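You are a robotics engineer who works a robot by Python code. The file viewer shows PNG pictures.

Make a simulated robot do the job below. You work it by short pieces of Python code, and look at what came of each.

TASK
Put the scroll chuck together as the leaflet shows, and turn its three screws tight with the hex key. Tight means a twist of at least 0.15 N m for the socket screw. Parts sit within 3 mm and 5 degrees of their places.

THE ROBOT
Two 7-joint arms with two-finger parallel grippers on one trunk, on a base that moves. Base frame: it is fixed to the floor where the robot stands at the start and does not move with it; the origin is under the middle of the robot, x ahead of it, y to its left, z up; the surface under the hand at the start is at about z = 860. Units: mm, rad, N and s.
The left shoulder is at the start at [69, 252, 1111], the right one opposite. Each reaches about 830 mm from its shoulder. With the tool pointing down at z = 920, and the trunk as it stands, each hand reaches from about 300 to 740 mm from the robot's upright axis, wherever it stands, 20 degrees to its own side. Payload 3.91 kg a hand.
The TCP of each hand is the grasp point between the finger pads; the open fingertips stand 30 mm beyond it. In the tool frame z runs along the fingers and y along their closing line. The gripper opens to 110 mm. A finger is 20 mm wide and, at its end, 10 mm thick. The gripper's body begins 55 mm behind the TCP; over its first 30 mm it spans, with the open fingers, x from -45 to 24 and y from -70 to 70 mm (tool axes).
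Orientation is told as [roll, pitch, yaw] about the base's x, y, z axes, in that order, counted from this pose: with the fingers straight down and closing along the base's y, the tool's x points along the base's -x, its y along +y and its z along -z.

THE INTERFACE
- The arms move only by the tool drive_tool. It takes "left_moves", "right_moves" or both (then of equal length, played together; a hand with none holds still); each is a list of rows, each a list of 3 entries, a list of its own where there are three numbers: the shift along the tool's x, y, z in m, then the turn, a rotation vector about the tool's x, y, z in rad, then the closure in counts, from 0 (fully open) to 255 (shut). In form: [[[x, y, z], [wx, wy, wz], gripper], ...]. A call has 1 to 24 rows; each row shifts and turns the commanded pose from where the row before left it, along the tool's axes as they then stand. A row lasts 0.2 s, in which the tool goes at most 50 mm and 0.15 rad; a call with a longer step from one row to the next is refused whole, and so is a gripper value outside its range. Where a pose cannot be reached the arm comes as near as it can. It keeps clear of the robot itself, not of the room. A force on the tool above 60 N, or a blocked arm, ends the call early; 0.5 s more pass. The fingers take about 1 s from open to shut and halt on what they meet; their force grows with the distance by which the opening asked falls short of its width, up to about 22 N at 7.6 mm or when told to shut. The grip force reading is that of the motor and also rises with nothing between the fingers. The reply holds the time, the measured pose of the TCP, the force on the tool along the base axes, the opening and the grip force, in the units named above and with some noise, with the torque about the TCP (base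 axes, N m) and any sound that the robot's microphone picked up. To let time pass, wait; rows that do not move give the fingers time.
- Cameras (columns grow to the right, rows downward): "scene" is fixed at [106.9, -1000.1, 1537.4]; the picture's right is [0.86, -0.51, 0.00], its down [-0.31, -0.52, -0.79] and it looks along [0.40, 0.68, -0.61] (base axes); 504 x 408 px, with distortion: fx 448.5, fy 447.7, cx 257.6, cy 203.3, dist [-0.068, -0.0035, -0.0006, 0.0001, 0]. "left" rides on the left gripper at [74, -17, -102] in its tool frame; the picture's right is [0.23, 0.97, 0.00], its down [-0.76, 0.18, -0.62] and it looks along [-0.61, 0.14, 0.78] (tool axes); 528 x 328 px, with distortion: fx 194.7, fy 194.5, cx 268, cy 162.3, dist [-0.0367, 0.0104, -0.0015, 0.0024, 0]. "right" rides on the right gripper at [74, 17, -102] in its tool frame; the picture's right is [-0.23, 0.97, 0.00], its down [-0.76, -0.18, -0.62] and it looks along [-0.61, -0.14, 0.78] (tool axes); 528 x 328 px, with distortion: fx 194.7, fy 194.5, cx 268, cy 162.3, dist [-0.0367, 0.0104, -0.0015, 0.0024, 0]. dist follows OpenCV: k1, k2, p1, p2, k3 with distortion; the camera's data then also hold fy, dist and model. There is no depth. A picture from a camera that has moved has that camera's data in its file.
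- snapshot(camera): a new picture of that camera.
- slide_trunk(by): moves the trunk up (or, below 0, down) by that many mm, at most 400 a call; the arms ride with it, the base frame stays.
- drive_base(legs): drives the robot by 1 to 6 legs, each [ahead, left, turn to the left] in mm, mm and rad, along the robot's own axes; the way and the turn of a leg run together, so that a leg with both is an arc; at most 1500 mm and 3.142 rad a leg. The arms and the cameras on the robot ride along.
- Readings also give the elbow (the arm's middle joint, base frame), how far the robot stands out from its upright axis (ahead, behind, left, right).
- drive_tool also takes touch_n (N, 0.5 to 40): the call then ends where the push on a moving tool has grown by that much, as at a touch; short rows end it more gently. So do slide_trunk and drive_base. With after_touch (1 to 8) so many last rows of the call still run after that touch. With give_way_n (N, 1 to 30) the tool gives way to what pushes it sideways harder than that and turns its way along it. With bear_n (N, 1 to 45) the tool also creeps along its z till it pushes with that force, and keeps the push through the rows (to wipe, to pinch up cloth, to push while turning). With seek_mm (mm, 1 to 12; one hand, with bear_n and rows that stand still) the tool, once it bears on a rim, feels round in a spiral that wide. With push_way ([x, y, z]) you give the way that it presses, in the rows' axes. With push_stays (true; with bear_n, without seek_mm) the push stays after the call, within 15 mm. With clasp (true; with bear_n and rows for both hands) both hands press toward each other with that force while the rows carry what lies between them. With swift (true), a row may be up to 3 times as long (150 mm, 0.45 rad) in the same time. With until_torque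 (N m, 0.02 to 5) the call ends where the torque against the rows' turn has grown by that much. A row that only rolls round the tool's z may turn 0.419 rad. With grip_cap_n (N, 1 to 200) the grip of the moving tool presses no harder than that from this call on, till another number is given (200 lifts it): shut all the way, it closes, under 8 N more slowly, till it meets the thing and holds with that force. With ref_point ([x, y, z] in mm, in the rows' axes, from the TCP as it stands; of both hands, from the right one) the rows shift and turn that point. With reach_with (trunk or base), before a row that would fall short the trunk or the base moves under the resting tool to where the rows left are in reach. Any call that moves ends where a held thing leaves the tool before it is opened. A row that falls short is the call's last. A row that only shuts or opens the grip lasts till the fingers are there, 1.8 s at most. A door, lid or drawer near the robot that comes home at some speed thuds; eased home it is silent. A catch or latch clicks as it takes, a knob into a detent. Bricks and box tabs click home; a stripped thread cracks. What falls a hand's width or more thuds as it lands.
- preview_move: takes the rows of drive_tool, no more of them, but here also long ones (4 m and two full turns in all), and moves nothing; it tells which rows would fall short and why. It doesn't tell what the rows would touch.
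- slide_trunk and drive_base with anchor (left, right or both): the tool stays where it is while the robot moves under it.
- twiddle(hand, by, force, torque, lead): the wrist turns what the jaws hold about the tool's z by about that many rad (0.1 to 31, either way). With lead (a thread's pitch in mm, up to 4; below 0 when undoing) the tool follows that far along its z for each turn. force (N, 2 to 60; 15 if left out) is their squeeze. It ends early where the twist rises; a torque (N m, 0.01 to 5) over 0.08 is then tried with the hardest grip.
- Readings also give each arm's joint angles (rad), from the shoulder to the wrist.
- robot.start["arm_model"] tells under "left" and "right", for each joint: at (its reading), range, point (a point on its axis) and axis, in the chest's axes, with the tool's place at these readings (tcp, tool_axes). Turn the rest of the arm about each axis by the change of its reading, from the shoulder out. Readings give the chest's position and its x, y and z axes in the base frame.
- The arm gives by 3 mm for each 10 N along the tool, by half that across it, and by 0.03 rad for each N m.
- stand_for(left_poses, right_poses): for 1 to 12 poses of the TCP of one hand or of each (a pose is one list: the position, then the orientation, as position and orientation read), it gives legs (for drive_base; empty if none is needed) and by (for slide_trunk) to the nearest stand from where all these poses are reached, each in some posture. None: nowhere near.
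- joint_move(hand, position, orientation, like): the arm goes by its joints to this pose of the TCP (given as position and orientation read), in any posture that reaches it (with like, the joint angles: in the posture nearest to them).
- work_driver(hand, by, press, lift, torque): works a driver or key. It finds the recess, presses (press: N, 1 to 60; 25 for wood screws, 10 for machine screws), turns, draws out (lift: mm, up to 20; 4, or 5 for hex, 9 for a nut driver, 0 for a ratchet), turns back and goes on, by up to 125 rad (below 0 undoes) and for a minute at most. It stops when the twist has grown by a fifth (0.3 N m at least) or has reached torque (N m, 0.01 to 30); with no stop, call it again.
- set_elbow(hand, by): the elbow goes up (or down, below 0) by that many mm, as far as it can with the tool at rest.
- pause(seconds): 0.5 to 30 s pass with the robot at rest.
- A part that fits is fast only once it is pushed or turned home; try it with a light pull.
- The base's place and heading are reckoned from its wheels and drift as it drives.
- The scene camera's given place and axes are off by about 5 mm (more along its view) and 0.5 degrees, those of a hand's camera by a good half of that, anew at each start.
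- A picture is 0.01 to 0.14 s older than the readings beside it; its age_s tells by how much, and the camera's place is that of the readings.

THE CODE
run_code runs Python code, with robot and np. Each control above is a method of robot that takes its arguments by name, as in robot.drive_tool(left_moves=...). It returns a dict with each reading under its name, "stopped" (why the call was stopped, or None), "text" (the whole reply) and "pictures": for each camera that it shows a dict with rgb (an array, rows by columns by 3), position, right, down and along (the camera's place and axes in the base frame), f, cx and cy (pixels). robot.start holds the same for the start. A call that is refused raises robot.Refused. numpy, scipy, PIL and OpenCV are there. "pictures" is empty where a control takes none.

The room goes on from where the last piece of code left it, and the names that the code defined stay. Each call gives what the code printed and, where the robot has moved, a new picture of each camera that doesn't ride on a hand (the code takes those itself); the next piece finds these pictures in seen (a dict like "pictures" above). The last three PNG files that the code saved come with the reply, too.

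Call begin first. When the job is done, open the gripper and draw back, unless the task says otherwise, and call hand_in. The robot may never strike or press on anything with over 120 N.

Request:
begin()

```text
The code runs in /workdir/runs/start0.
time_s: 0.0
left_position: [432.6, -10.1, 1212.5]
left_orientation: [0.001, -0.001, 0.0]
left_wrist_force: [-0.7, 0.1, 0.3]
left_torque: [0.0, 0.01, 0.01]
left_gripper_width: 110.1
left_grip_force: 0.0
left_joint angles: [2.604, 0.127, -1.354, 1.368, 2.056, -1.922, 1.388]
left_elbow: [354.0, 264.5, 1283.0]
right_position: [318.0, -378.7, 1156.1]
right_orientation: [0.0, 0.0, 0.0]
right_wrist_force: [-0.7, 0.3, 0.5]
right_torque: [-0.03, -0.02, -0.04]
right_gripper_width: 110.2
right_grip_force: 0.2
right_joint angles: [0.63, 1.991, 0.449, 2.121, -0.897, 1.791, -2.443]
right_elbow: [76.8, -551.8, 1260.4]
trunk travel left (down, up): [-375.0, 139.0]
robot x, y, heading: [2.7, 5.1, 0.001]
stands out: [477.0, 300.0, 334.0, 630.0]
chest position: [51.6, 0.5, 1121.4]
chest axes: [[0.8749, 0.0, -0.4843], [0.0, 1.0, 0.0], [0.4843, 0.0, 0.8749]]
at 0 s; pictures: scene
```

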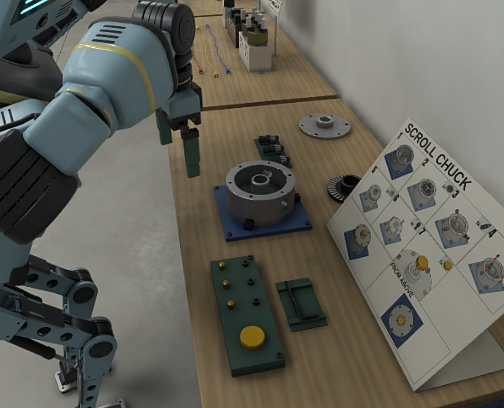

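```python
from PIL import Image
import cv2
print(robot.start.keys())
print(robot.start['text'])
print(robot.start['arm_model'])
def save(p,name,scale=2):
    im=Image.fromarray(p['rgb']); im=im.resize((im.width*scale,im.height*scale),Image.LANCZOS); im.save(name)
for c in ['scene','left','right']:
    r=robot.snapshot(camera=c)
    p=r['pictures'][c]
    print({k:v for k,v in p.items() if k!='rgb'})
    save(p,c+'.png',3 if c=='scene' else 2)
```

```text
dict_keys(['stopped', 'text', 'time_s', 'left_position', 'left_orientation', 'left_wrist_force', 'left_torque', 'left_gripper_width', 'left_grip_force', 'left_joint angles', 'left_elbow', 'right_position', 'right_orientation', 'right_wrist_force', 'right_torque', 'right_gripper_width', 'right_grip_force', 'right_joint angles', 'right_elbow', 'trunk travel left (down, up)', 'robot x, y, heading', 'stands out', 'chest position', 'chest axes', 'pictures', 'arm_model'])
time_s: 0.0
left_position: [432.6, -10.1, 1212.5]
left_orientation: [0.001, -0.001, 0.0]
left_wrist_force: [-0.7, 0.1, 0.3]
left_torque: [0.0, 0.01, 0.01]
left_gripper_width: 110.1
left_grip_force: 0.0
left_joint angles: [2.604, 0.127, -1.354, 1.368, 2.056, -1.922, 1.388]
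left_elbow: [354.0, 264.5, 1283.0]
right_position: [318.0, -378.7, 1156.1]
right_orientation: [0.0, 0.0, 0.0]
right_wrist_force: [-0.7, 0.3, 0.5]
right_torque: [-0.03, -0.02, -0.04]
right_gripper_width: 110.2
right_grip_force: 0.2
right_joint angles: [0.63, 1.991, 0.449, 2.121, -0.897, 1.791, -2.443]
right_elbow: [76.8, -551.8, 1260.4]
trunk travel left (down, up): [-375.0, 139.0]
robot x, y, heading: [2.7, 5.1, 0.001]
stands out: [477.0, 300.0, 334.0, 630.0]
chest position: [51.6, 0.5, 1121.4]
chest axes: [[0.8749, 0.0, -0.4843], [0.0, 1.0, 0.0], [0.4843, 0.0, 0.8749]]
{'left': {'at': [2.60333, 0.12689, -1.3542, 1.36851, 2.0567, -1.92073, 1.38823], 'range': [[-1.15192, 2.96706], [-0.40143, 2.56563], [-2.56563, 2.56563], [0.03491, 2.51327], [-2.86234, 2.86234], [-2.00713, 2.00713], [-3.00197, 3.00197]], 'point': [[20.0, 182.0, 0.0], [20.0, 252.0, 0.0], [70.8, 264.6, 85.0], [185.6, 265.1, 289.9], [199.7, 183.8, 351.3], [196.2, -9.1, 431.3], [222.9, -9.1, 383.2]], 'axis': [[0.0, -1.0, 0.0], [-0.8586, 0.0, 0.5126], [-0.5085, -0.1266, -0.8517], [0.8525, -0.2131, -0.4773], [0.0164, 0.9236, -0.3831], [-0.8602, -0.1823, -0.4763], [-0.4845, 0.0002, 0.8748]], 'slides': [False, False, False, False, False, False, False], 'tcp': [288.3, -9.1, 265.1], 'tool_axes': [[-0.8748, -0.0007, -0.4845], [-0.0005, 1.0, -0.0005], [0.4845, -0.0002, -0.8748]]}, 'right': {'at': [0.62937, 1.9916, 0.44855, 2.1204, -0.89727, 1.79088, -2.44276], 'range': [[-1.15192, 2.96706], [-0.40143, 2.56563], [-2.56563, 2.56563], [0.03491, 2.51327], [-2.86234, 2.86234], [-2.00713, 2.00713], [-3.00197, 3.00197]], 'point': [[20.0, -182.0, 0.0], [20.0, -252.0, 0.0], [-4.0, -343.1, 33.0], [-45.2, -550.4, 135.4], [10.3, -509.3, 211.5], [124.8, -378.1, 327.0], [151.5, -378.1, 278.8]], 'axis': [[0.0, -1.0, 0.0], [-0.8084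, 0.0, -0.5886], [-0.2405, -0.9127, 0.3303], [-0.8347, 0.3681, 0.4096], [0.5481, 0.6279, 0.5526], [-0.5626, 0.7656, -0.3119], [0.4844, -0.0004, -0.8749]], 'slides': [False, False, False, False, False, False, False], 'tcp': [216.9, -378.2, 160.7], 'tool_axes': [[-0.8749, 0.0001, -0.4844], [0.0003, 1.0, -0.0004], [0.4844, -0.0004, -0.8749]]}}
{'position': array([  106.9, -1000.1,  1537.4]), 'right': array([ 0.8621, -0.5067,  0.    ]), 'down': array([-0.3085, -0.5248, -0.7933]), 'along': array([ 0.402 ,  0.6839, -0.6088]), 'f': 448.5, 'cx': 257.6, 'cy': 203.3, 'fy': 447.7, 'dist': array([-0.068 , -0.0035, -0.0006,  0.0001,  0.    ]), 'model': 'radial', 'age_s': 0.1}
{'position': array([ 358.3,  -26. , 1315.7]), 'right': array([-2.276e-01,  9.738e-01,  2.000e-04]), 'down': array([0.7608, 0.1778, 0.6241]), 'along': array([ 0.6078,  0.1422, -0.7813]), 'f': 194.7, 'cx': 268.0, 'cy': 162.3, 'fy': 194.5, 'dist': array([-0.0367,  0.0104, -0.0015,  0.0024,  0.    ]), 'model': 'radial', 'age_s': 0.11}
{'position': array([ 244.6, -361.4, 1257.7]), 'right': array([2.281e-01, 9.736e-01, 7.000e-04]), 'down': array([ 0.7615, -0.1789,  0.623 ]), 'along': array([ 0.6067, -0.1416, -0.7822]), 'f': 194.7, 'cx': 268.0, 'cy': 162.3, 'fy': 194.5, 'dist': array([-0.0367,  0.0104, -0.0015,  0.0024,  0.    ]), 'model': 'radial', 'age_s': 0.114}
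at 0 s; pictures: scene.png, left.png, right.png
```

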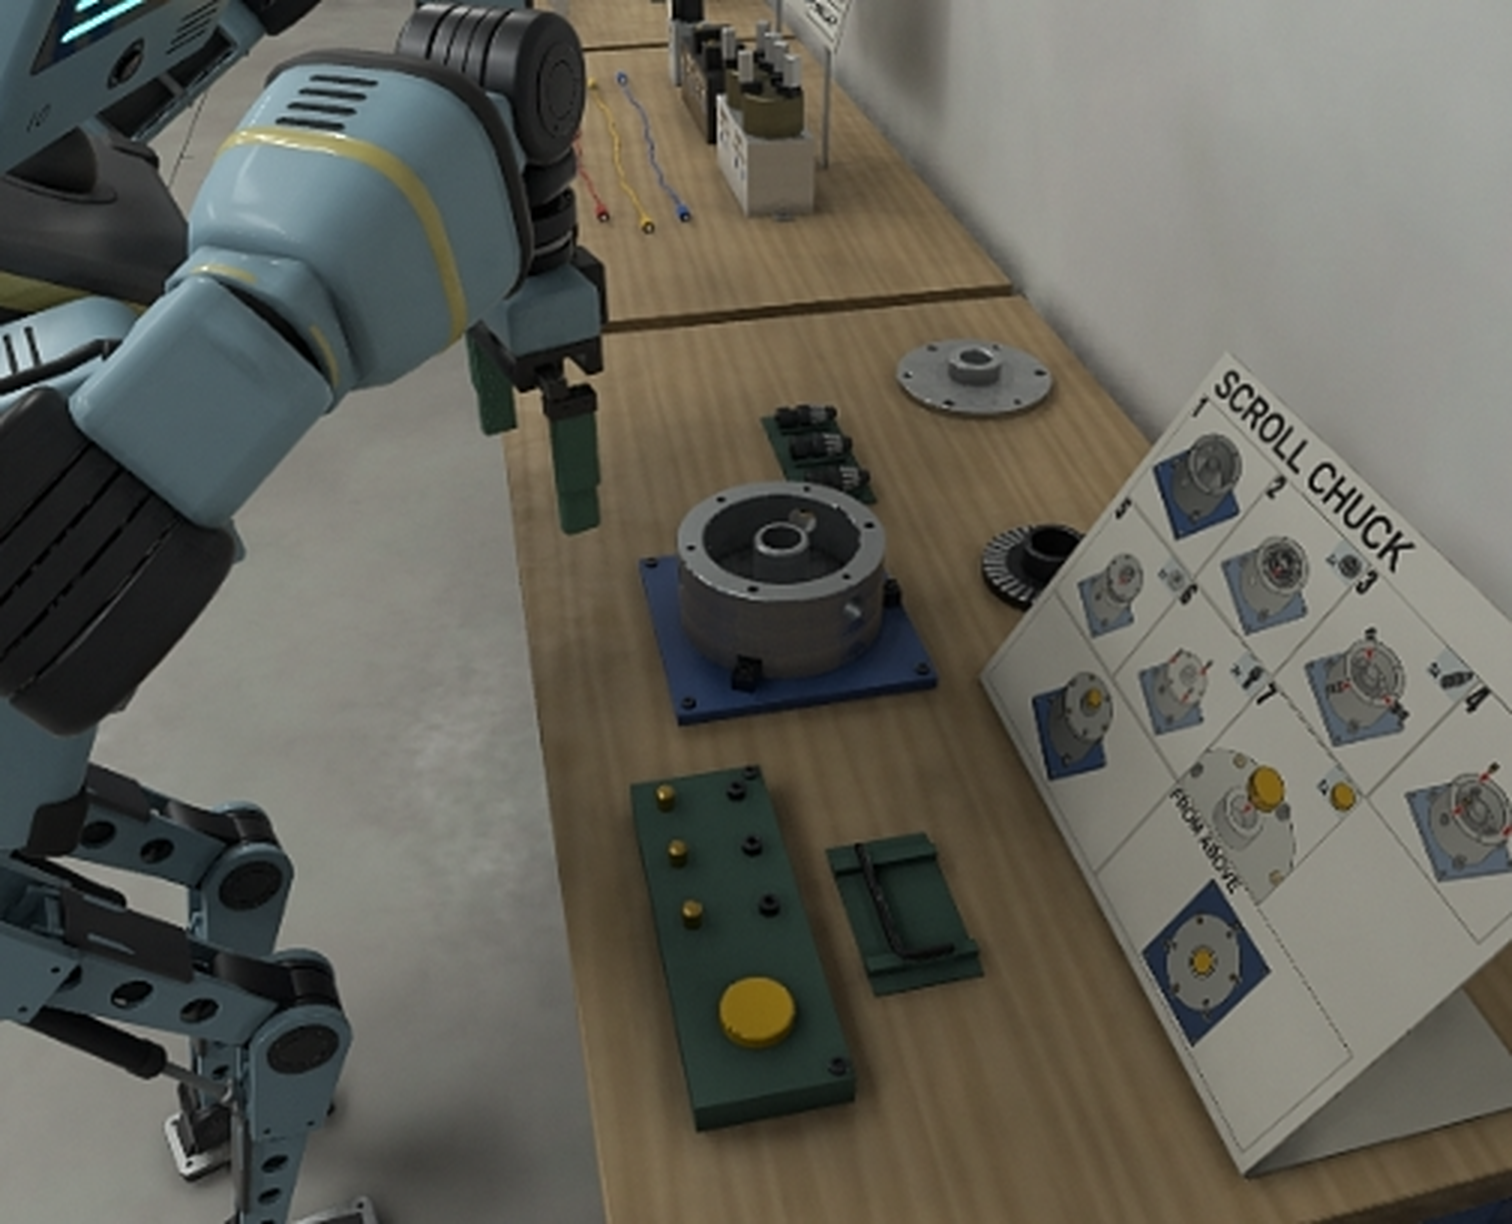

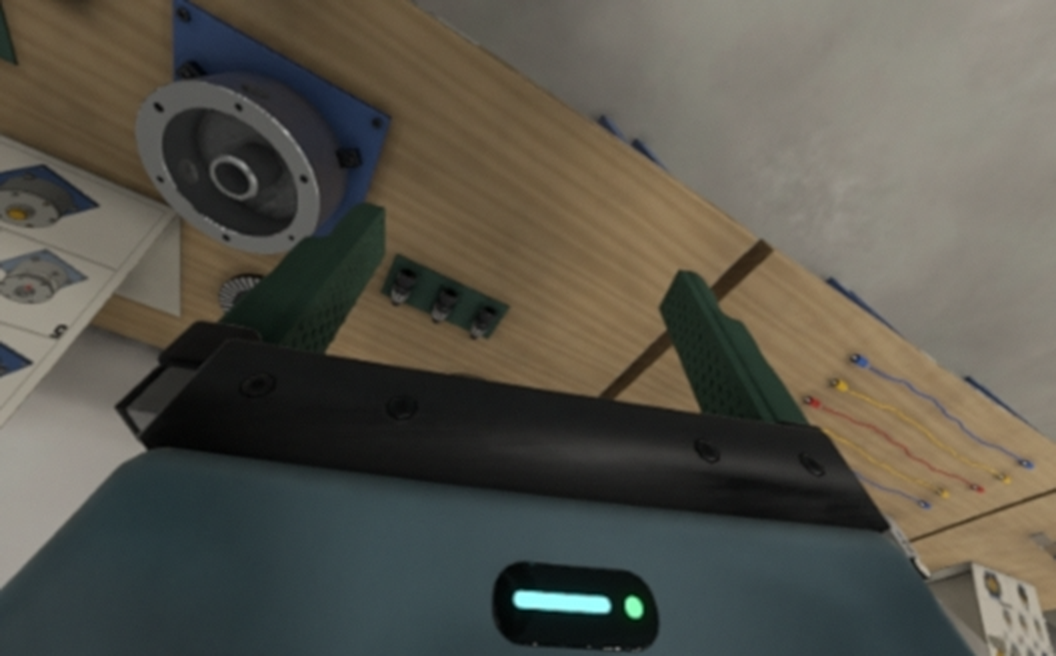

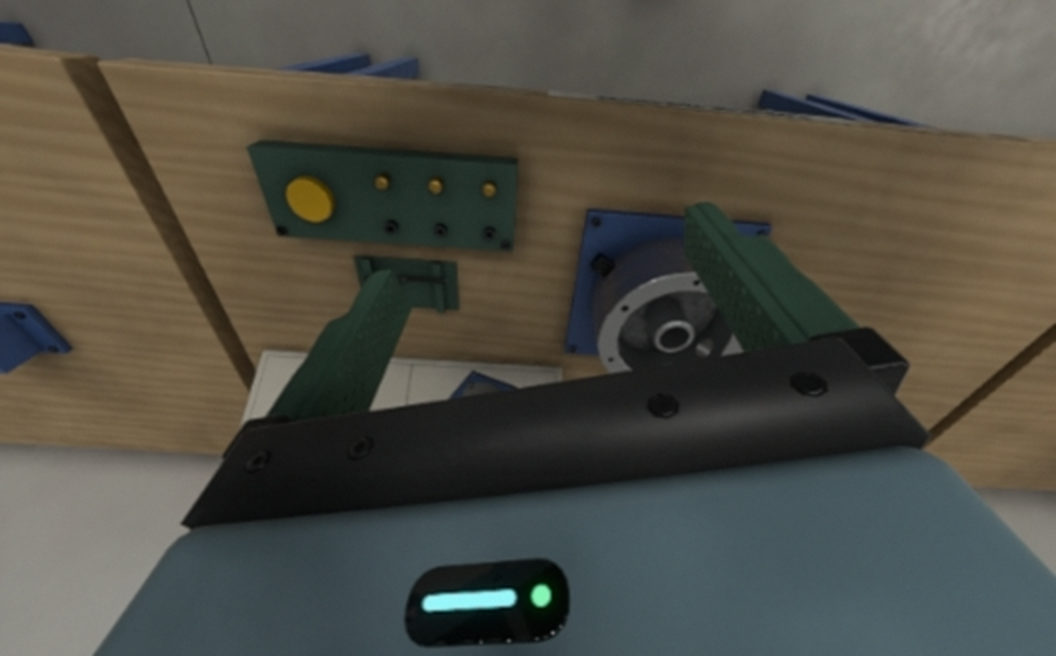

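```python
from scipy.spatial.transform import Rotation as Rot
import time, pickle
np.set_printoptions(precision=2,suppress=True,linewidth=150)
R0=np.diag([-1.,1,-1])
def rpy2R(o): return Rot.from_euler('xyz',o).as_matrix()@R0
def R2rpy(R): return Rot.from_matrix(R@R0.T).as_euler('xyz')
def K(p): return np.array([[p['f'],0,p['cx']],[0,p['fy'],p['cy']],[0,0,1.]])
def camR(p): return np.stack([p['right'],p['down'],p['along']],1)
def ray(p,uv):
    n=cv2.undistortPoints(np.array([[uv]],float),K(p),np.array(p['dist'],float))[0,0]
    d=camR(p)@np.array([n[0],n[1],1]); return np.array(p['position'],float),d/np.linalg.norm(d)
def onz(p,uv,z):
    o,d=ray(p,uv); return o+d*(z-o[2])/d[2]
def proj(p,X):
    X=np.atleast_2d(np.array(X,float)); c=(X-p['position'])@camR(p)
    uv,_=cv2.projectPoints(c,np.zeros(3),np.zeros(3),K(p),np.array(p['dist'],float)); return uv[:,0]
def tri(obs):
    A=np.zeros((3,3));b=np.zeros(3)
    for p,uv in obs:
        o,d=ray(p,uv); M=np.eye(3)-np.outer(d,d); A+=M;b+=M@o
    X=np.linalg.solve(A,b); return X,[np.round(proj(p,X)[0]-uv,1) for p,uv in obs]
def snap(c):
    r=robot.snapshot(camera=c); p=r['pictures'][c]
    global last; last=r
    if c!='scene':
        p['tp']=np.array(r[c+'_position']); p['tR']=rpy2R(r[c+'_orientation'])
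    return p
S0=snap('scene');L0=snap('left');Rr0=snap('right')
print(tri([(S0,(780/3,538/3)),(L0,(233/2,178/2)),(Rr0,(674/2,336/2))]))
print('cap',tri([(S0,(757/3,1008/3)),(Rr0,(309/2,200/2))]))
print('plate',tri([(S0,(688/3,703/3)),(L0,(183/2,14/2)),(Rr0,(596/2,221/2))]))
for n,uv in dict(cover=(975,378),scroll=(1045,568),pin=(820,445),l1=(980,678),l2=(1245,1175)).items():
    print(n,onz(S0,np.array(uv)/3,860))
im=Image.fromarray(S0['rgb']).crop((320,110,504,400)).resize((184*6,290*6),Image.BICUBIC);im.save('a.png')
```

```text
Traceback (most recent call last):
  File "code2", line 29, in <module>
    S0=snap('scene');L0=snap('left');Rr0=snap('right')
                        ~~~~^^^^^^^^
  File "code2", line 27, in snap
    p['tp']=np.array(r[c+'_position']); p['tR']=rpy2R(r[c+'_orientation'])
                     ~^^^^^^^^^^^^^^^
KeyError: 'left_position'
at 0 s; pictures: none, as the robot has not moved
```

```python
print(last.keys(), last['text'])
ST={k:v for k,v in robot.start.items()}
def upd(r):
    for k,v in r.items():
        if k not in('pictures',): ST[k]=v
    return r
def snap(c):
    r=robot.snapshot(camera=c); p=r['pictures'][c]
    if c!='scene':
        p['tp']=np.array(ST[c+'_position']); p['tR']=rpy2R(ST[c+'_orientation'])
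    return p
S0=snap('scene');L0=snap('left');Rr0=snap('right')
print(tri([(S0,(780/3,538/3)),(L0,(233/2,178/2)),(Rr0,(674/2,336/2))]))
print('cap',tri([(S0,(757/3,1008/3)),(Rr0,(309/2,200/2))]))
print('plate',tri([(S0,(688/3,703/3)),(L0,(183/2,14/2)),(Rr0,(596/2,221/2))]))
for n,uv in dict(cover=(975,378),scroll=(1045,568),pin=(820,445),l1=(980,678),l2=(1245,1175)).items():
    print(n,onz(S0,np.array(uv)/3,860))
im=Image.fromarray(S0['rgb']).crop((320,110,504,400)).resize((184*6,290*6),Image.BICUBIC);im.save('a.png')
```

```text
dict_keys(['stopped', 'text', 'taken', 'pictures']) taken
(array([ 534.94, -277.88,  953.86]), [array([-1.1,  2.9]), array([-1.1,  0.2]), array([2.2, 2.4])])
cap (array([ 328.36, -600.37,  903.24]), [array([-1.6,  1. ]), array([0.6, 1.7])])
plate (array([ 422.91, -335.9 ,  883.72]), [array([-1.1,  2.1]), array([-1.7, -0.7]), array([2., 2.])])
cover [948.16   3.52 860.  ]
scroll [ 787.24 -307.03  860.  ]
pin [729.8  -32.19 860.  ]
l1 [ 648.86 -395.8   860.  ]
l2 [ 519.33 -803.25  860.  ]
at 0 s; pictures: a.png
```

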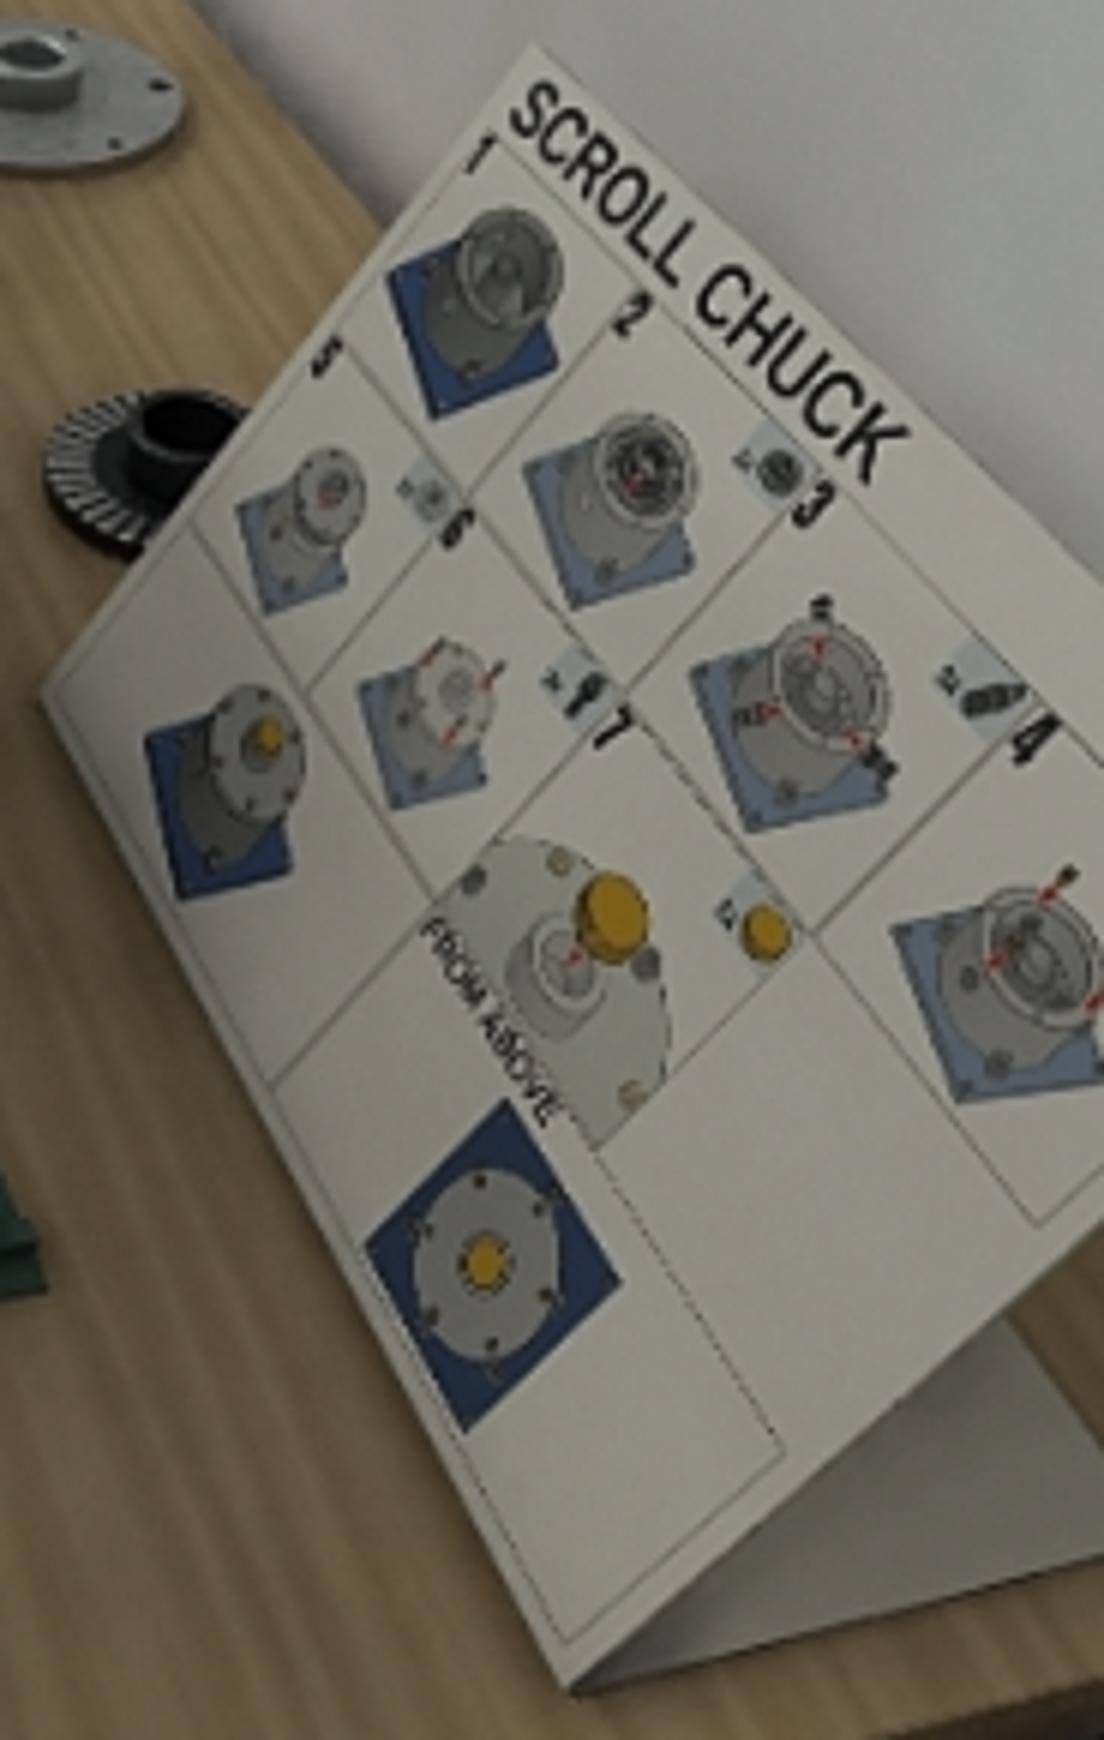

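```python
A=onz(S0,np.array((980,678))/3,860);B=onz(S0,np.array((1245,1175))/3,860)
U=(A-B)/np.linalg.norm(A-B);V=np.array([U[1],-U[0],0]);Z=np.array([0,0,1.])
o,d=ray(S0,np.array((1228,352))/3); T=o+d*((A-o)@U)/(d@U); print(U,V,T,(T-A)@V,(T-A)@Z)
for uv in [(100,30),(250,45),(400,58),(500,68)]:
    X=onz(Rr0,uv,860);print('edge',X,X@V,X@U)
GRIP={'left':0,'right':0}
def pose(h): return np.array(ST[h+'_position'],float),rpy2R(ST[h+'_orientation'])
def mkrows(p0,Ra,p1,Rb,g,step=40,astep=0.13,nmin=1):
    rv=Rot.from_matrix(Ra.T@Rb).as_rotvec()
    n=max(nmin,int(np.ceil(np.linalg.norm(p1-p0)/step)),int(np.ceil(np.linalg.norm(rv)/astep)))
    rows=[];R=Ra.copy()
    for i in range(n):
        rows.append([list(map(float,R.T@(p1-p0)/n/1000)),list(map(float,rv/n)),int(g)])
        R=R@Rot.from_rotvec(rv/n).as_matrix()
    return rows
def brief(h,r=None):
    print(h,'pos',ST[h+'_position'],'rpy',ST[h+'_orientation'],'F',ST[h+'_wrist_force'],'T',ST[h+'_torque'],'w',ST[h+'_gripper_width'],'gf',ST[h+'_grip_force'],'stop:',ST['stopped'])
def drive(h,rows,**kw):
    r=upd(robot.drive_tool(**{h+'_moves':rows},**kw)); GRIP[h]=rows[-1][2]; return r
def move(h,p=None,R=None,g=None,step=40,astep=0.13,quiet=False,**kw):
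    p0,Ra=pose(h)
    p=p0 if p is None else np.array(p,float); R=Ra if R is None else R
    g=GRIP[h] if g is None else g
    rows=mkrows(p0,Ra,p,R,g,step,astep)
    for i in range(0,len(rows),24):
        r=drive(h,rows[i:i+24],**kw)
        if r['stopped']: break
    if not quiet: brief(h)
    return r
def prev(h,p,R):
    p0,Ra=pose(h)
    rows=mkrows(p0,Ra,np.array(p,float),R,GRIP[h],100,0.3)
    r=robot.preview_move(**{h+'_moves':rows}); print(r['text']); return r
def Rd(yaw,pitch=0,roll=0): return rpy2R([roll,pitch,yaw])
CAM={'left':np.array([74,-17,-102.]),'right':np.array([74,17,-102.])}
TH=np.arctan2(V[1],V[0]);print(TH)
prev('right',[480,-520,1100],Rd(TH,-0.5))
```

```text
[0.3  0.95 0.  ] [ 0.95 -0.3   0.  ] [ 795.66 -442.47 1123.17] 154.04521013977194 263.1743995353181
edge [ 201.84 -650.81  860.  ] 389.51979997381056 -559.0748867405991
edge [ 286.09 -404.02  860.  ] 395.0484023705692 -298.36197810827724
edge [ 368.44 -139.45  860.  ] 393.370311825617 -21.275771085220917
edge [429.98  52.05 860.  ] 394.004155340602 179.87297037713392
-0.30779444135904827
every row is in reach
at 0 s; pictures: scene
```

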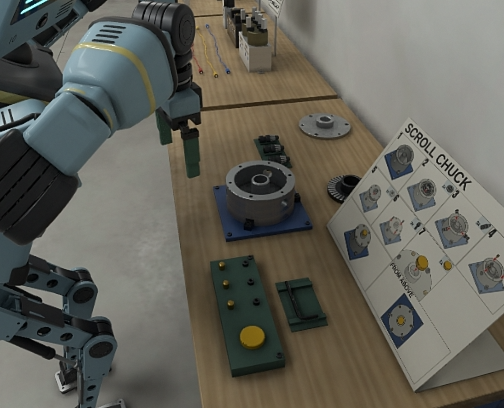

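```python
def W(v,u,z): return V*v+U*u+Z*z
def Rt(yaw,tilt): # tool z tilted forward (toward heading yaw) by tilt
    return Rot.from_euler('z',yaw).as_matrix()@Rot.from_euler('y',-tilt).as_matrix()@R0
R=Rt(TH,0.7); print(R[:,2])
tp=W(740,-400,1130)
prev('right',tp,R)
move('right',tp,R)
p=snap('right');
def show(p,name,box=None,s=2,rot=False):
    im=Image.fromarray(p['rgb'])
    if box: im=im.crop(box)
    im=im.resize((int(im.width*s),int(im.height*s)),Image.BICUBIC)
    if rot: im=im.rotate(180)
    im.save(name)
show(p,'a.png',s=3,rot=True)
```

```text
[ 0.61 -0.2  -0.76]
every row is in reach
right pos [586.9, -609.1, 1130.5] rpy [-0.005, -0.698, -0.306] F [-0.7, -0.3, -0.3] T [-0.04, 0.04, 0.04] w 110.2 gf 0.1 stop: None
at 2 s; pictures: scene, a.png
```

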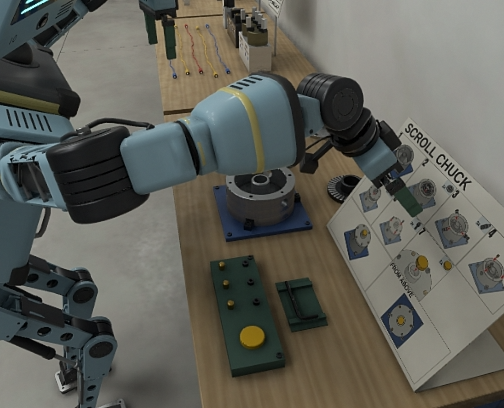

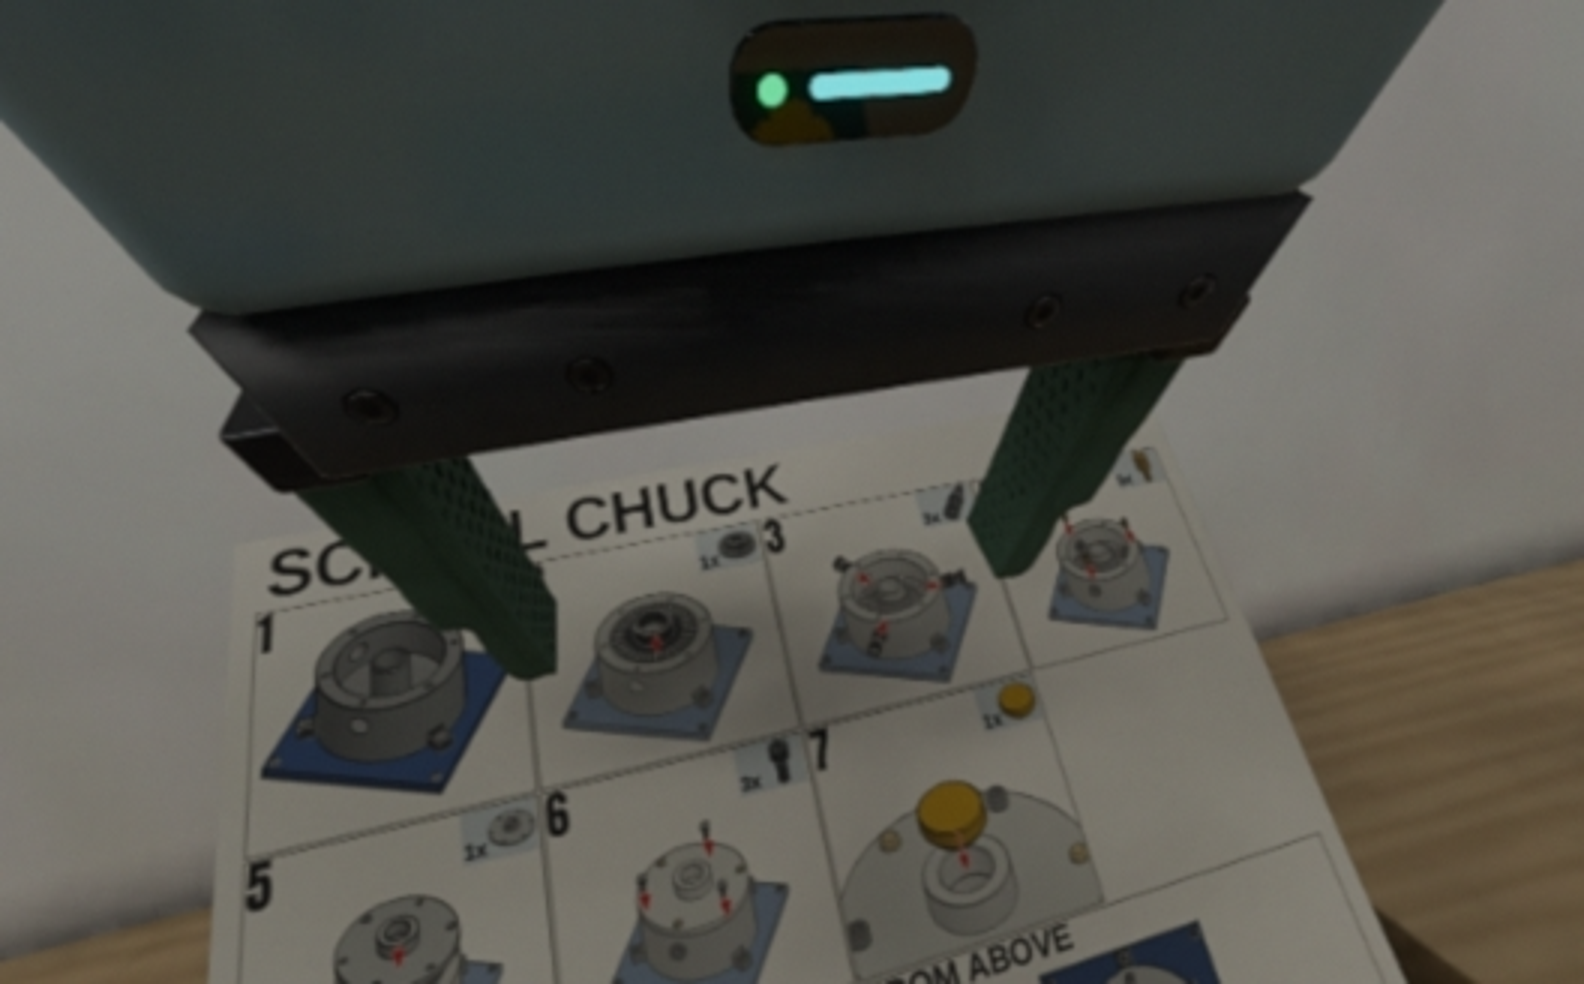

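```python
def rect(p,O,ex,ey,w,h,s,name=None,gain=1.0):
    # O top-left, ex right, ey down, w,h mm, s px/mm
    xs,ys=np.meshgrid((np.arange(int(w*s))+.5)/s,(np.arange(int(h*s))+.5)/s)
    X=O+xs[...,None]*ex+ys[...,None]*ey
    c=(X-p['position'])@camR(p); x=c[...,0]/c[...,2];y=c[...,1]/c[...,2]
    k1,k2,p1,p2,k3=p['dist'];r2=x*x+y*y;f=1+k1*r2+k2*r2**2
    xd=x*f+2*p1*x*y+p2*(r2+2*x*x);yd=y*f+p1*(r2+2*y*y)+2*p2*x*y
    im=cv2.remap(p['rgb'],(xd*p['f']+p['cx']).astype('f4'),(yd*p['fy']+p['cy']).astype('f4'),cv2.INTER_CUBIC)
    im=np.clip(im*gain,0,255).astype('u1')
    if name: Image.fromarray(im).save(name)
    return im
dn=(A-T)/np.linalg.norm(A-T)
move('right',W(785,-440,1095),Rt(TH,0.7))
p1=snap('right'); rect(p1,T,-U,dn,430,300,3.6,'a.png',1.6)
move('right',W(785,-330,1095),Rt(TH,0.7))
p2=snap('right'); rect(p2,T,-U,dn,430,300,3.6,'b.png',1.6)
move('right',W(725,-330,1010),Rt(TH,0.7))
p3=snap('right'); rect(p3,T,-U,dn,430,300,3.6,'c.png',1.6)
```

```text
right pos [612.0, -654.7, 1096.0] rpy [0.009, -0.7, -0.312] F [0.1, -0.9, 0.1] T [0.02, 0.0, -0.01] w 110.2 gf 0.2 stop: None
right pos [648.8, -551.7, 1092.3] rpy [-0.008, -0.699, -0.304] F [0.2, 0.6, 0.3] T [0.0, -0.02, -0.02] w 110.2 gf 0.0 stop: None
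right pos [590.5, -528.6, 1012.7] rpy [0.002, -0.705, -0.313] F [0.8, -0.2, -0.2] T [0.03, -0.01, -0.04] w 110.2 gf 0.0 stop: None
at 5 s; pictures: scene, a.png, b.png, c.png
```

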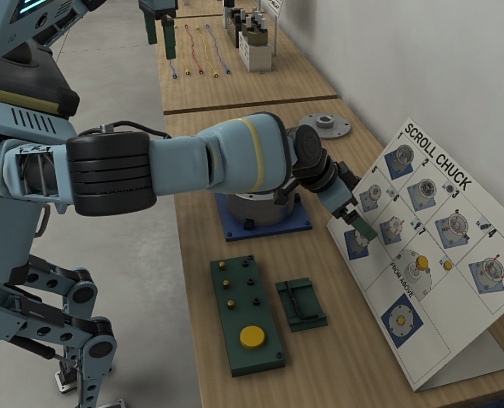

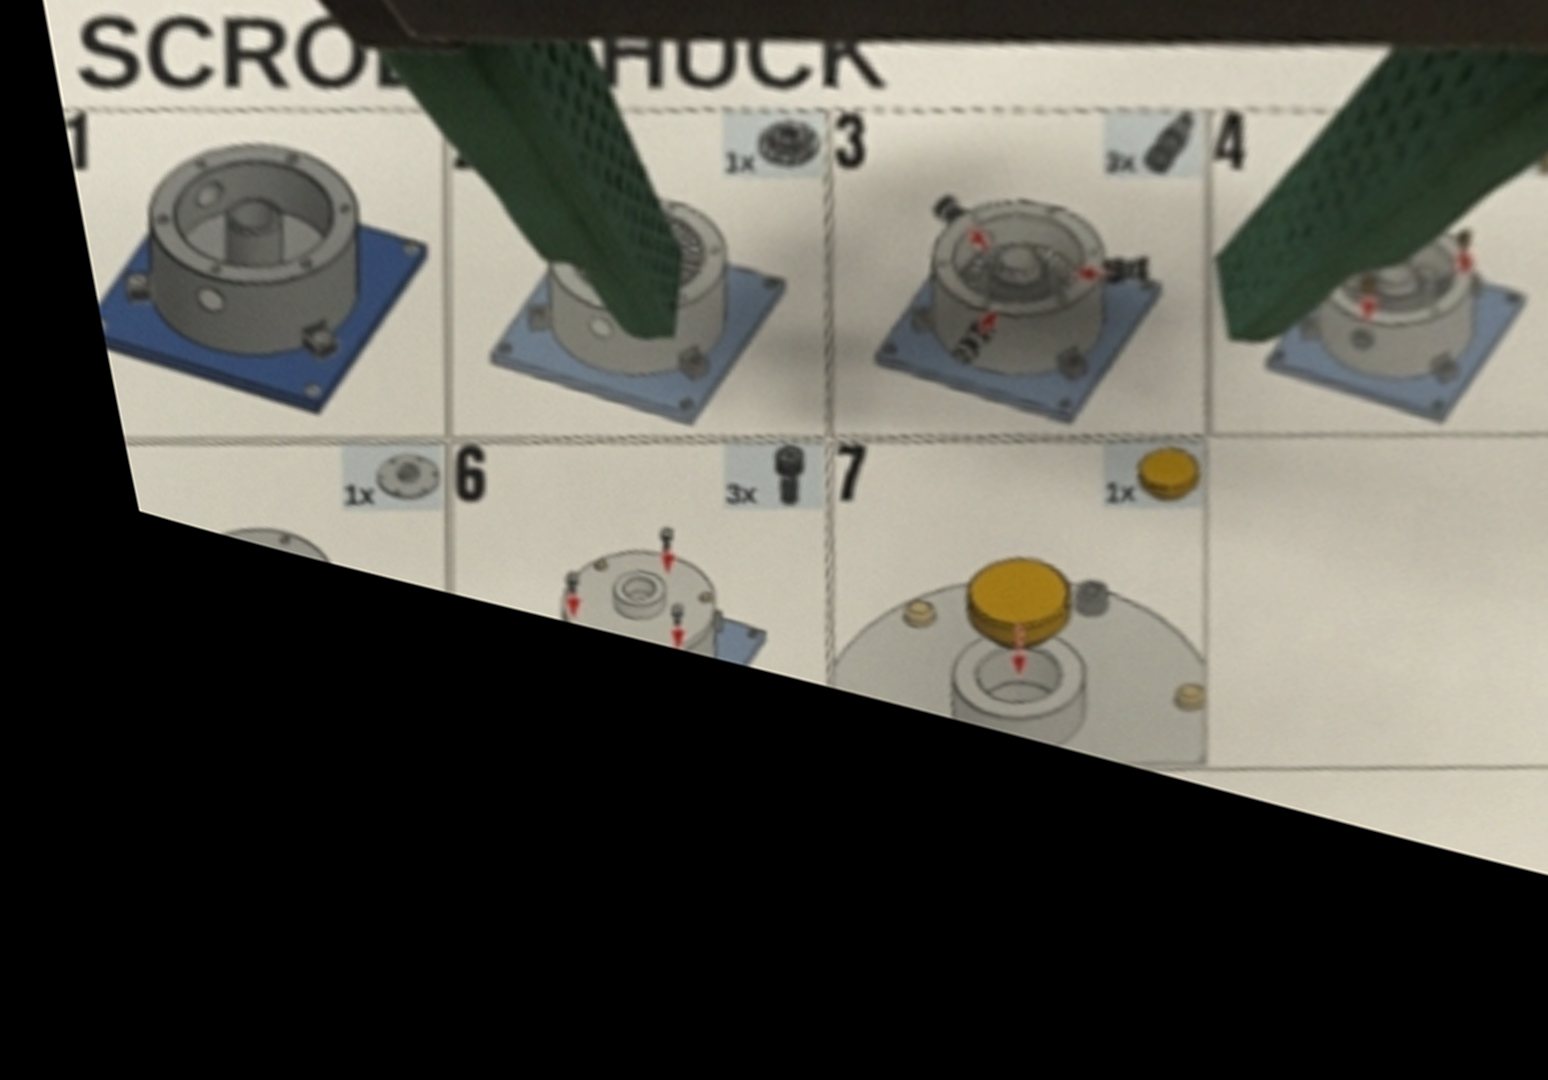

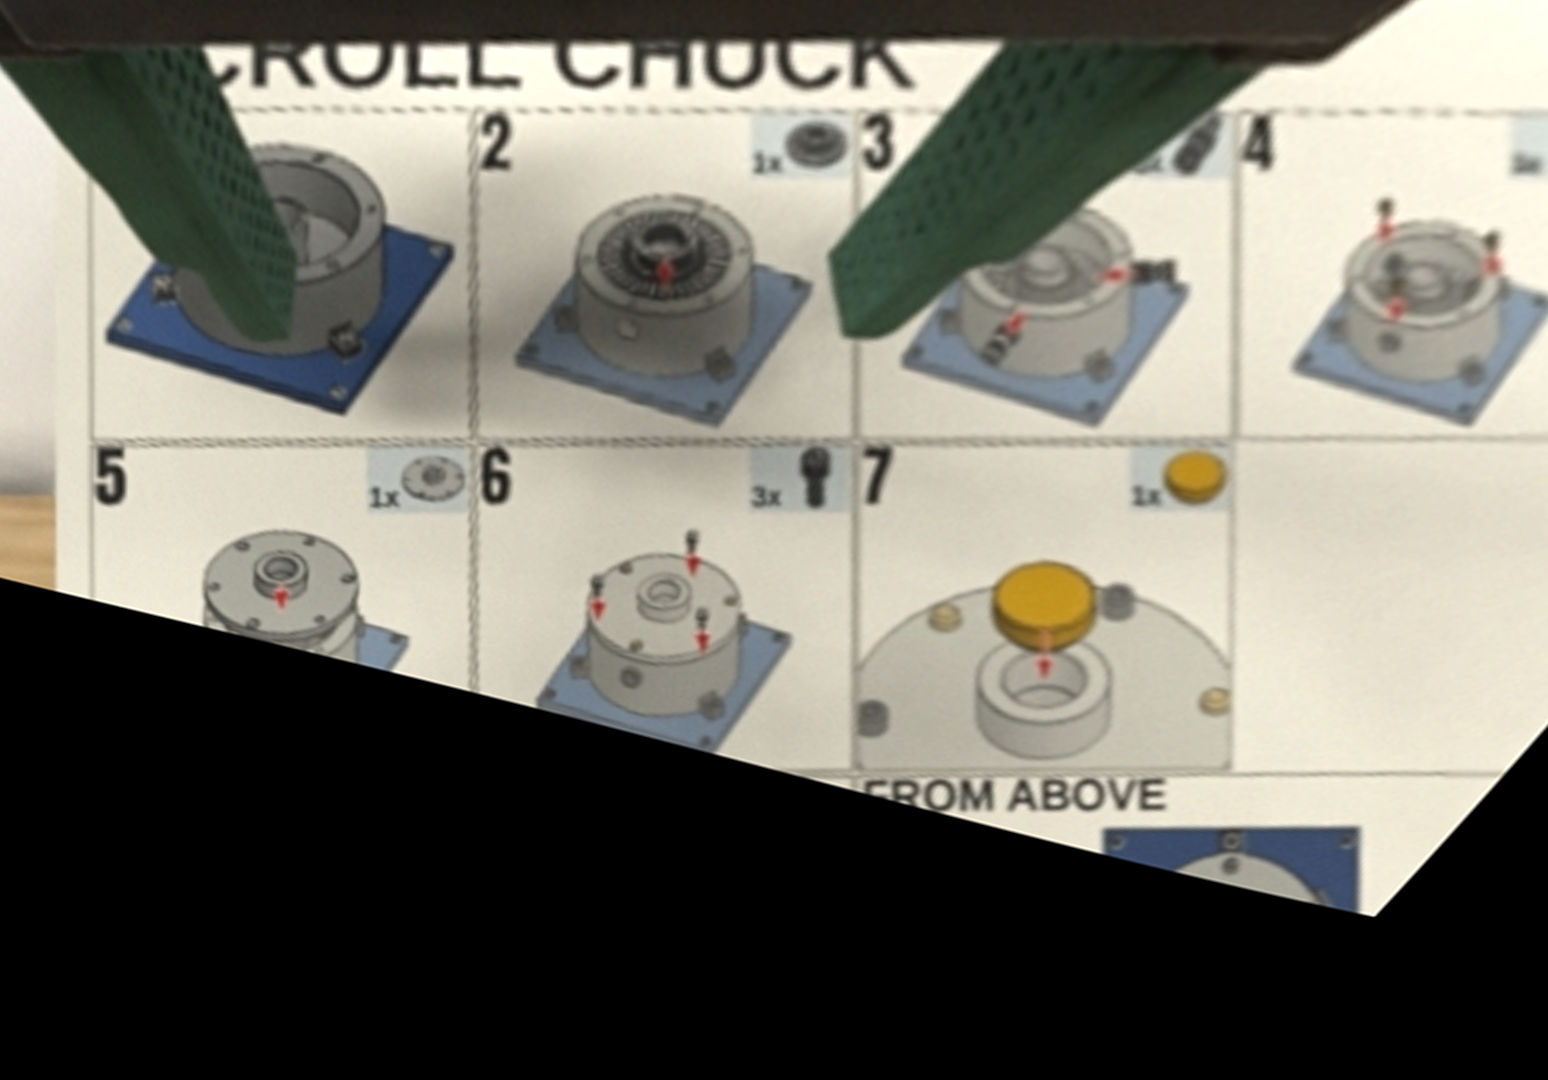

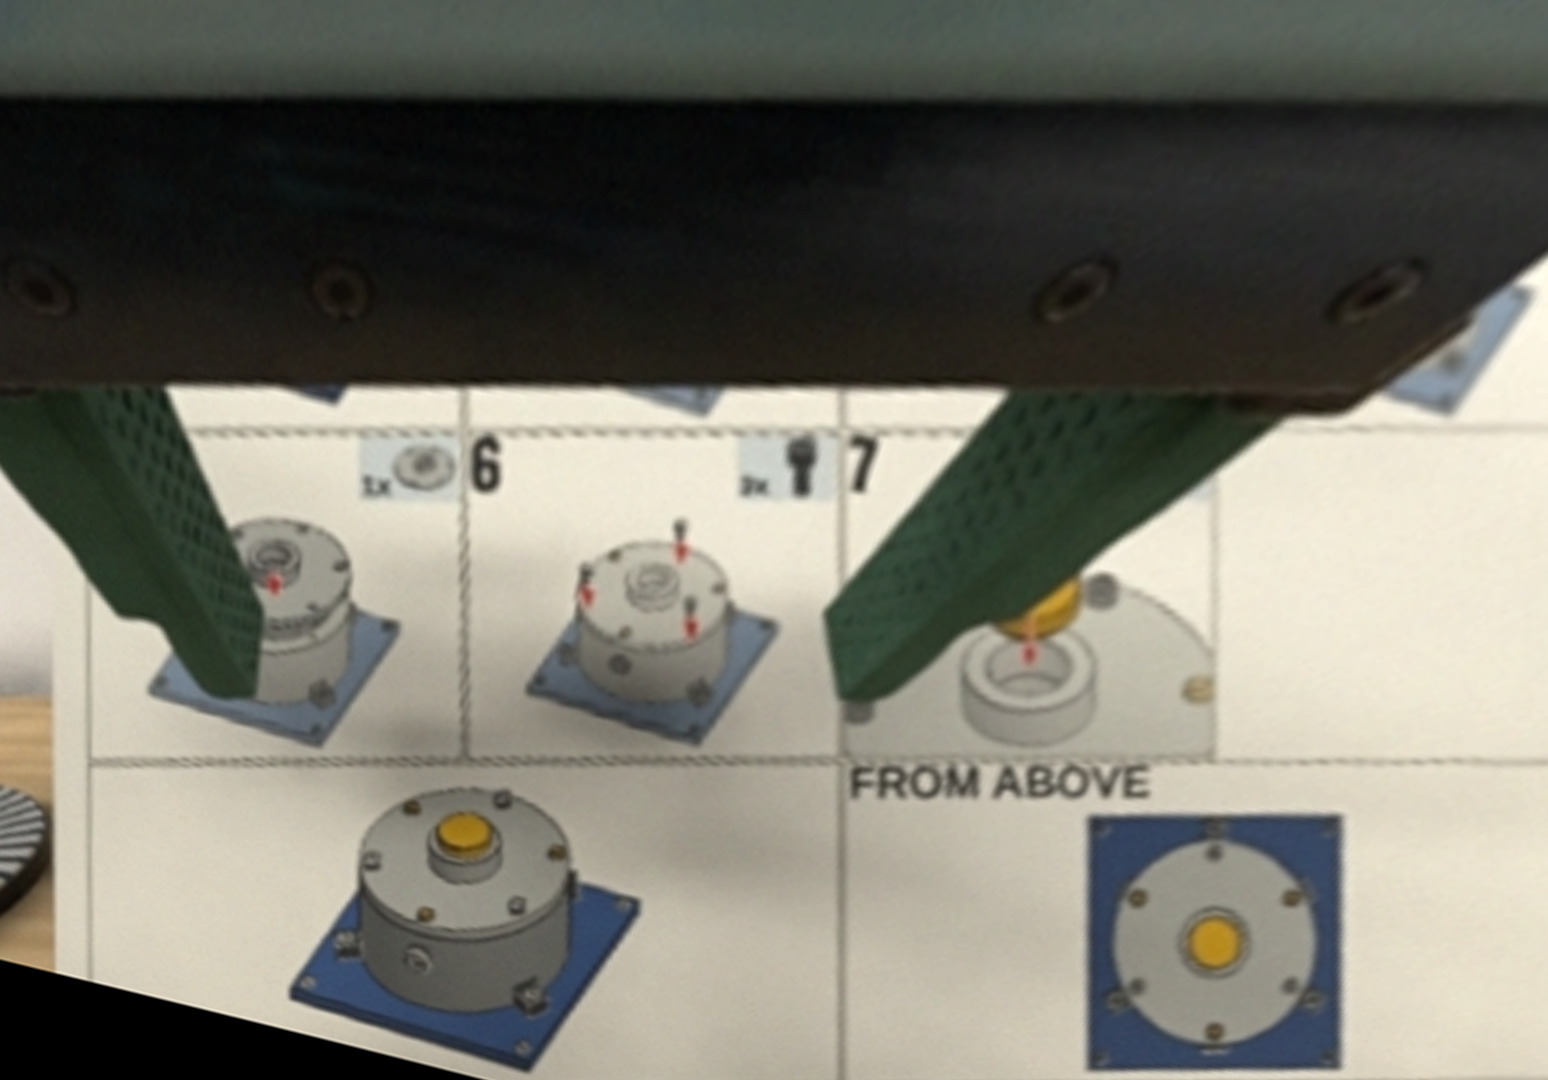

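```python
move('right',W(560,-330,1100),Rt(TH,0.0))
for i in range(3):
    r=upd(robot.pause(seconds=0.5)); brief('right'); print(ST['robot x, y, heading'],ST['chest position'],ST['stands out'])
print(W(560,-330,1100))
print('feet',onz(S0,(68,378),30),onz(S0,(118,405),30))
r=robot.stand_for(left_poses=[[list(W(890,285,900)),[0,0,TH]],[list(W(700,190,900)),[0,0,TH]],[list(W(594,-103,1000)),[0,0,TH]]],right_poses=[[list(W(830,-60,900)),[0,0,TH]],[list(W(480,-470,920)),[0,0,TH]],[list(W(594,-103,1000)),[0,0,TH]]]) if False else None
def PP(p,o): return [float(x) for x in list(p)+list(o)]
try:
    r=robot.stand_for(left_poses=[PP(W(890,285,900),[0,0,TH]),PP(W(700,190,900),[0,0,TH]),PP(W(594,-103,1000),[0,0,TH])],right_poses=[PP(W(830,-60,900),[0,0,TH]),PP(W(480,-470,920),[0,0,TH]),PP(W(594,-103,1000),[0,0,TH])])
    print(r['text'])
except Exception as e: print(e)
p=snap('right');show(p,'a.png',s=3,rot=True)
```

```text
right pos [435.4, -489.1, 1097.9] rpy [0.002, -0.003, -0.305] F [0.1, -0.3, 0.4] T [0.0, 0.0, 0.0] w 110.2 gf 0.1 stop: None
right pos [435.6, -489.2, 1097.7] rpy [0.002, 0.0, -0.305] F [0.4, 0.2, -0.3] T [-0.02, -0.01, -0.02] w 110.2 gf 0.0 stop: None
[2.7, 5.1, 0.001] [50.4, 0.1, 1121.2] [483.0, 299.0, 335.0, 611.0]
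right pos [435.6, -489.3, 1097.7] rpy [0.002, 0.0, -0.305] F [0.2, -1.9, 0.2] T [-0.03, 0.03, -0.01] w 110.2 gf 0.1 stop: None
[2.7, 5.1, 0.001] [50.4, 0.1, 1121.2] [483.0, 299.0, 335.0, 611.0]
right pos [435.6, -489.3, 1097.7] rpy [0.002, 0.0, -0.305] F [0.1, 0.1, -0.6] T [0.02, 0.0, -0.01] w 110.2 gf 0.1 stop: None
[2.7, 5.1, 0.001] [50.4, 0.1, 1121.2] [483.0, 299.0, 335.0, 611.0]
[ 433.71 -484.15 1100.  ]
feet [-47.99 128.32  30.  ] [ 84.15 -66.9   30.  ]
legs: [[375.0, -75.0, 0.0], [0.0, 0.0, -0.524]]
by: 100.0
at 8 s; pictures: scene, a.png
```

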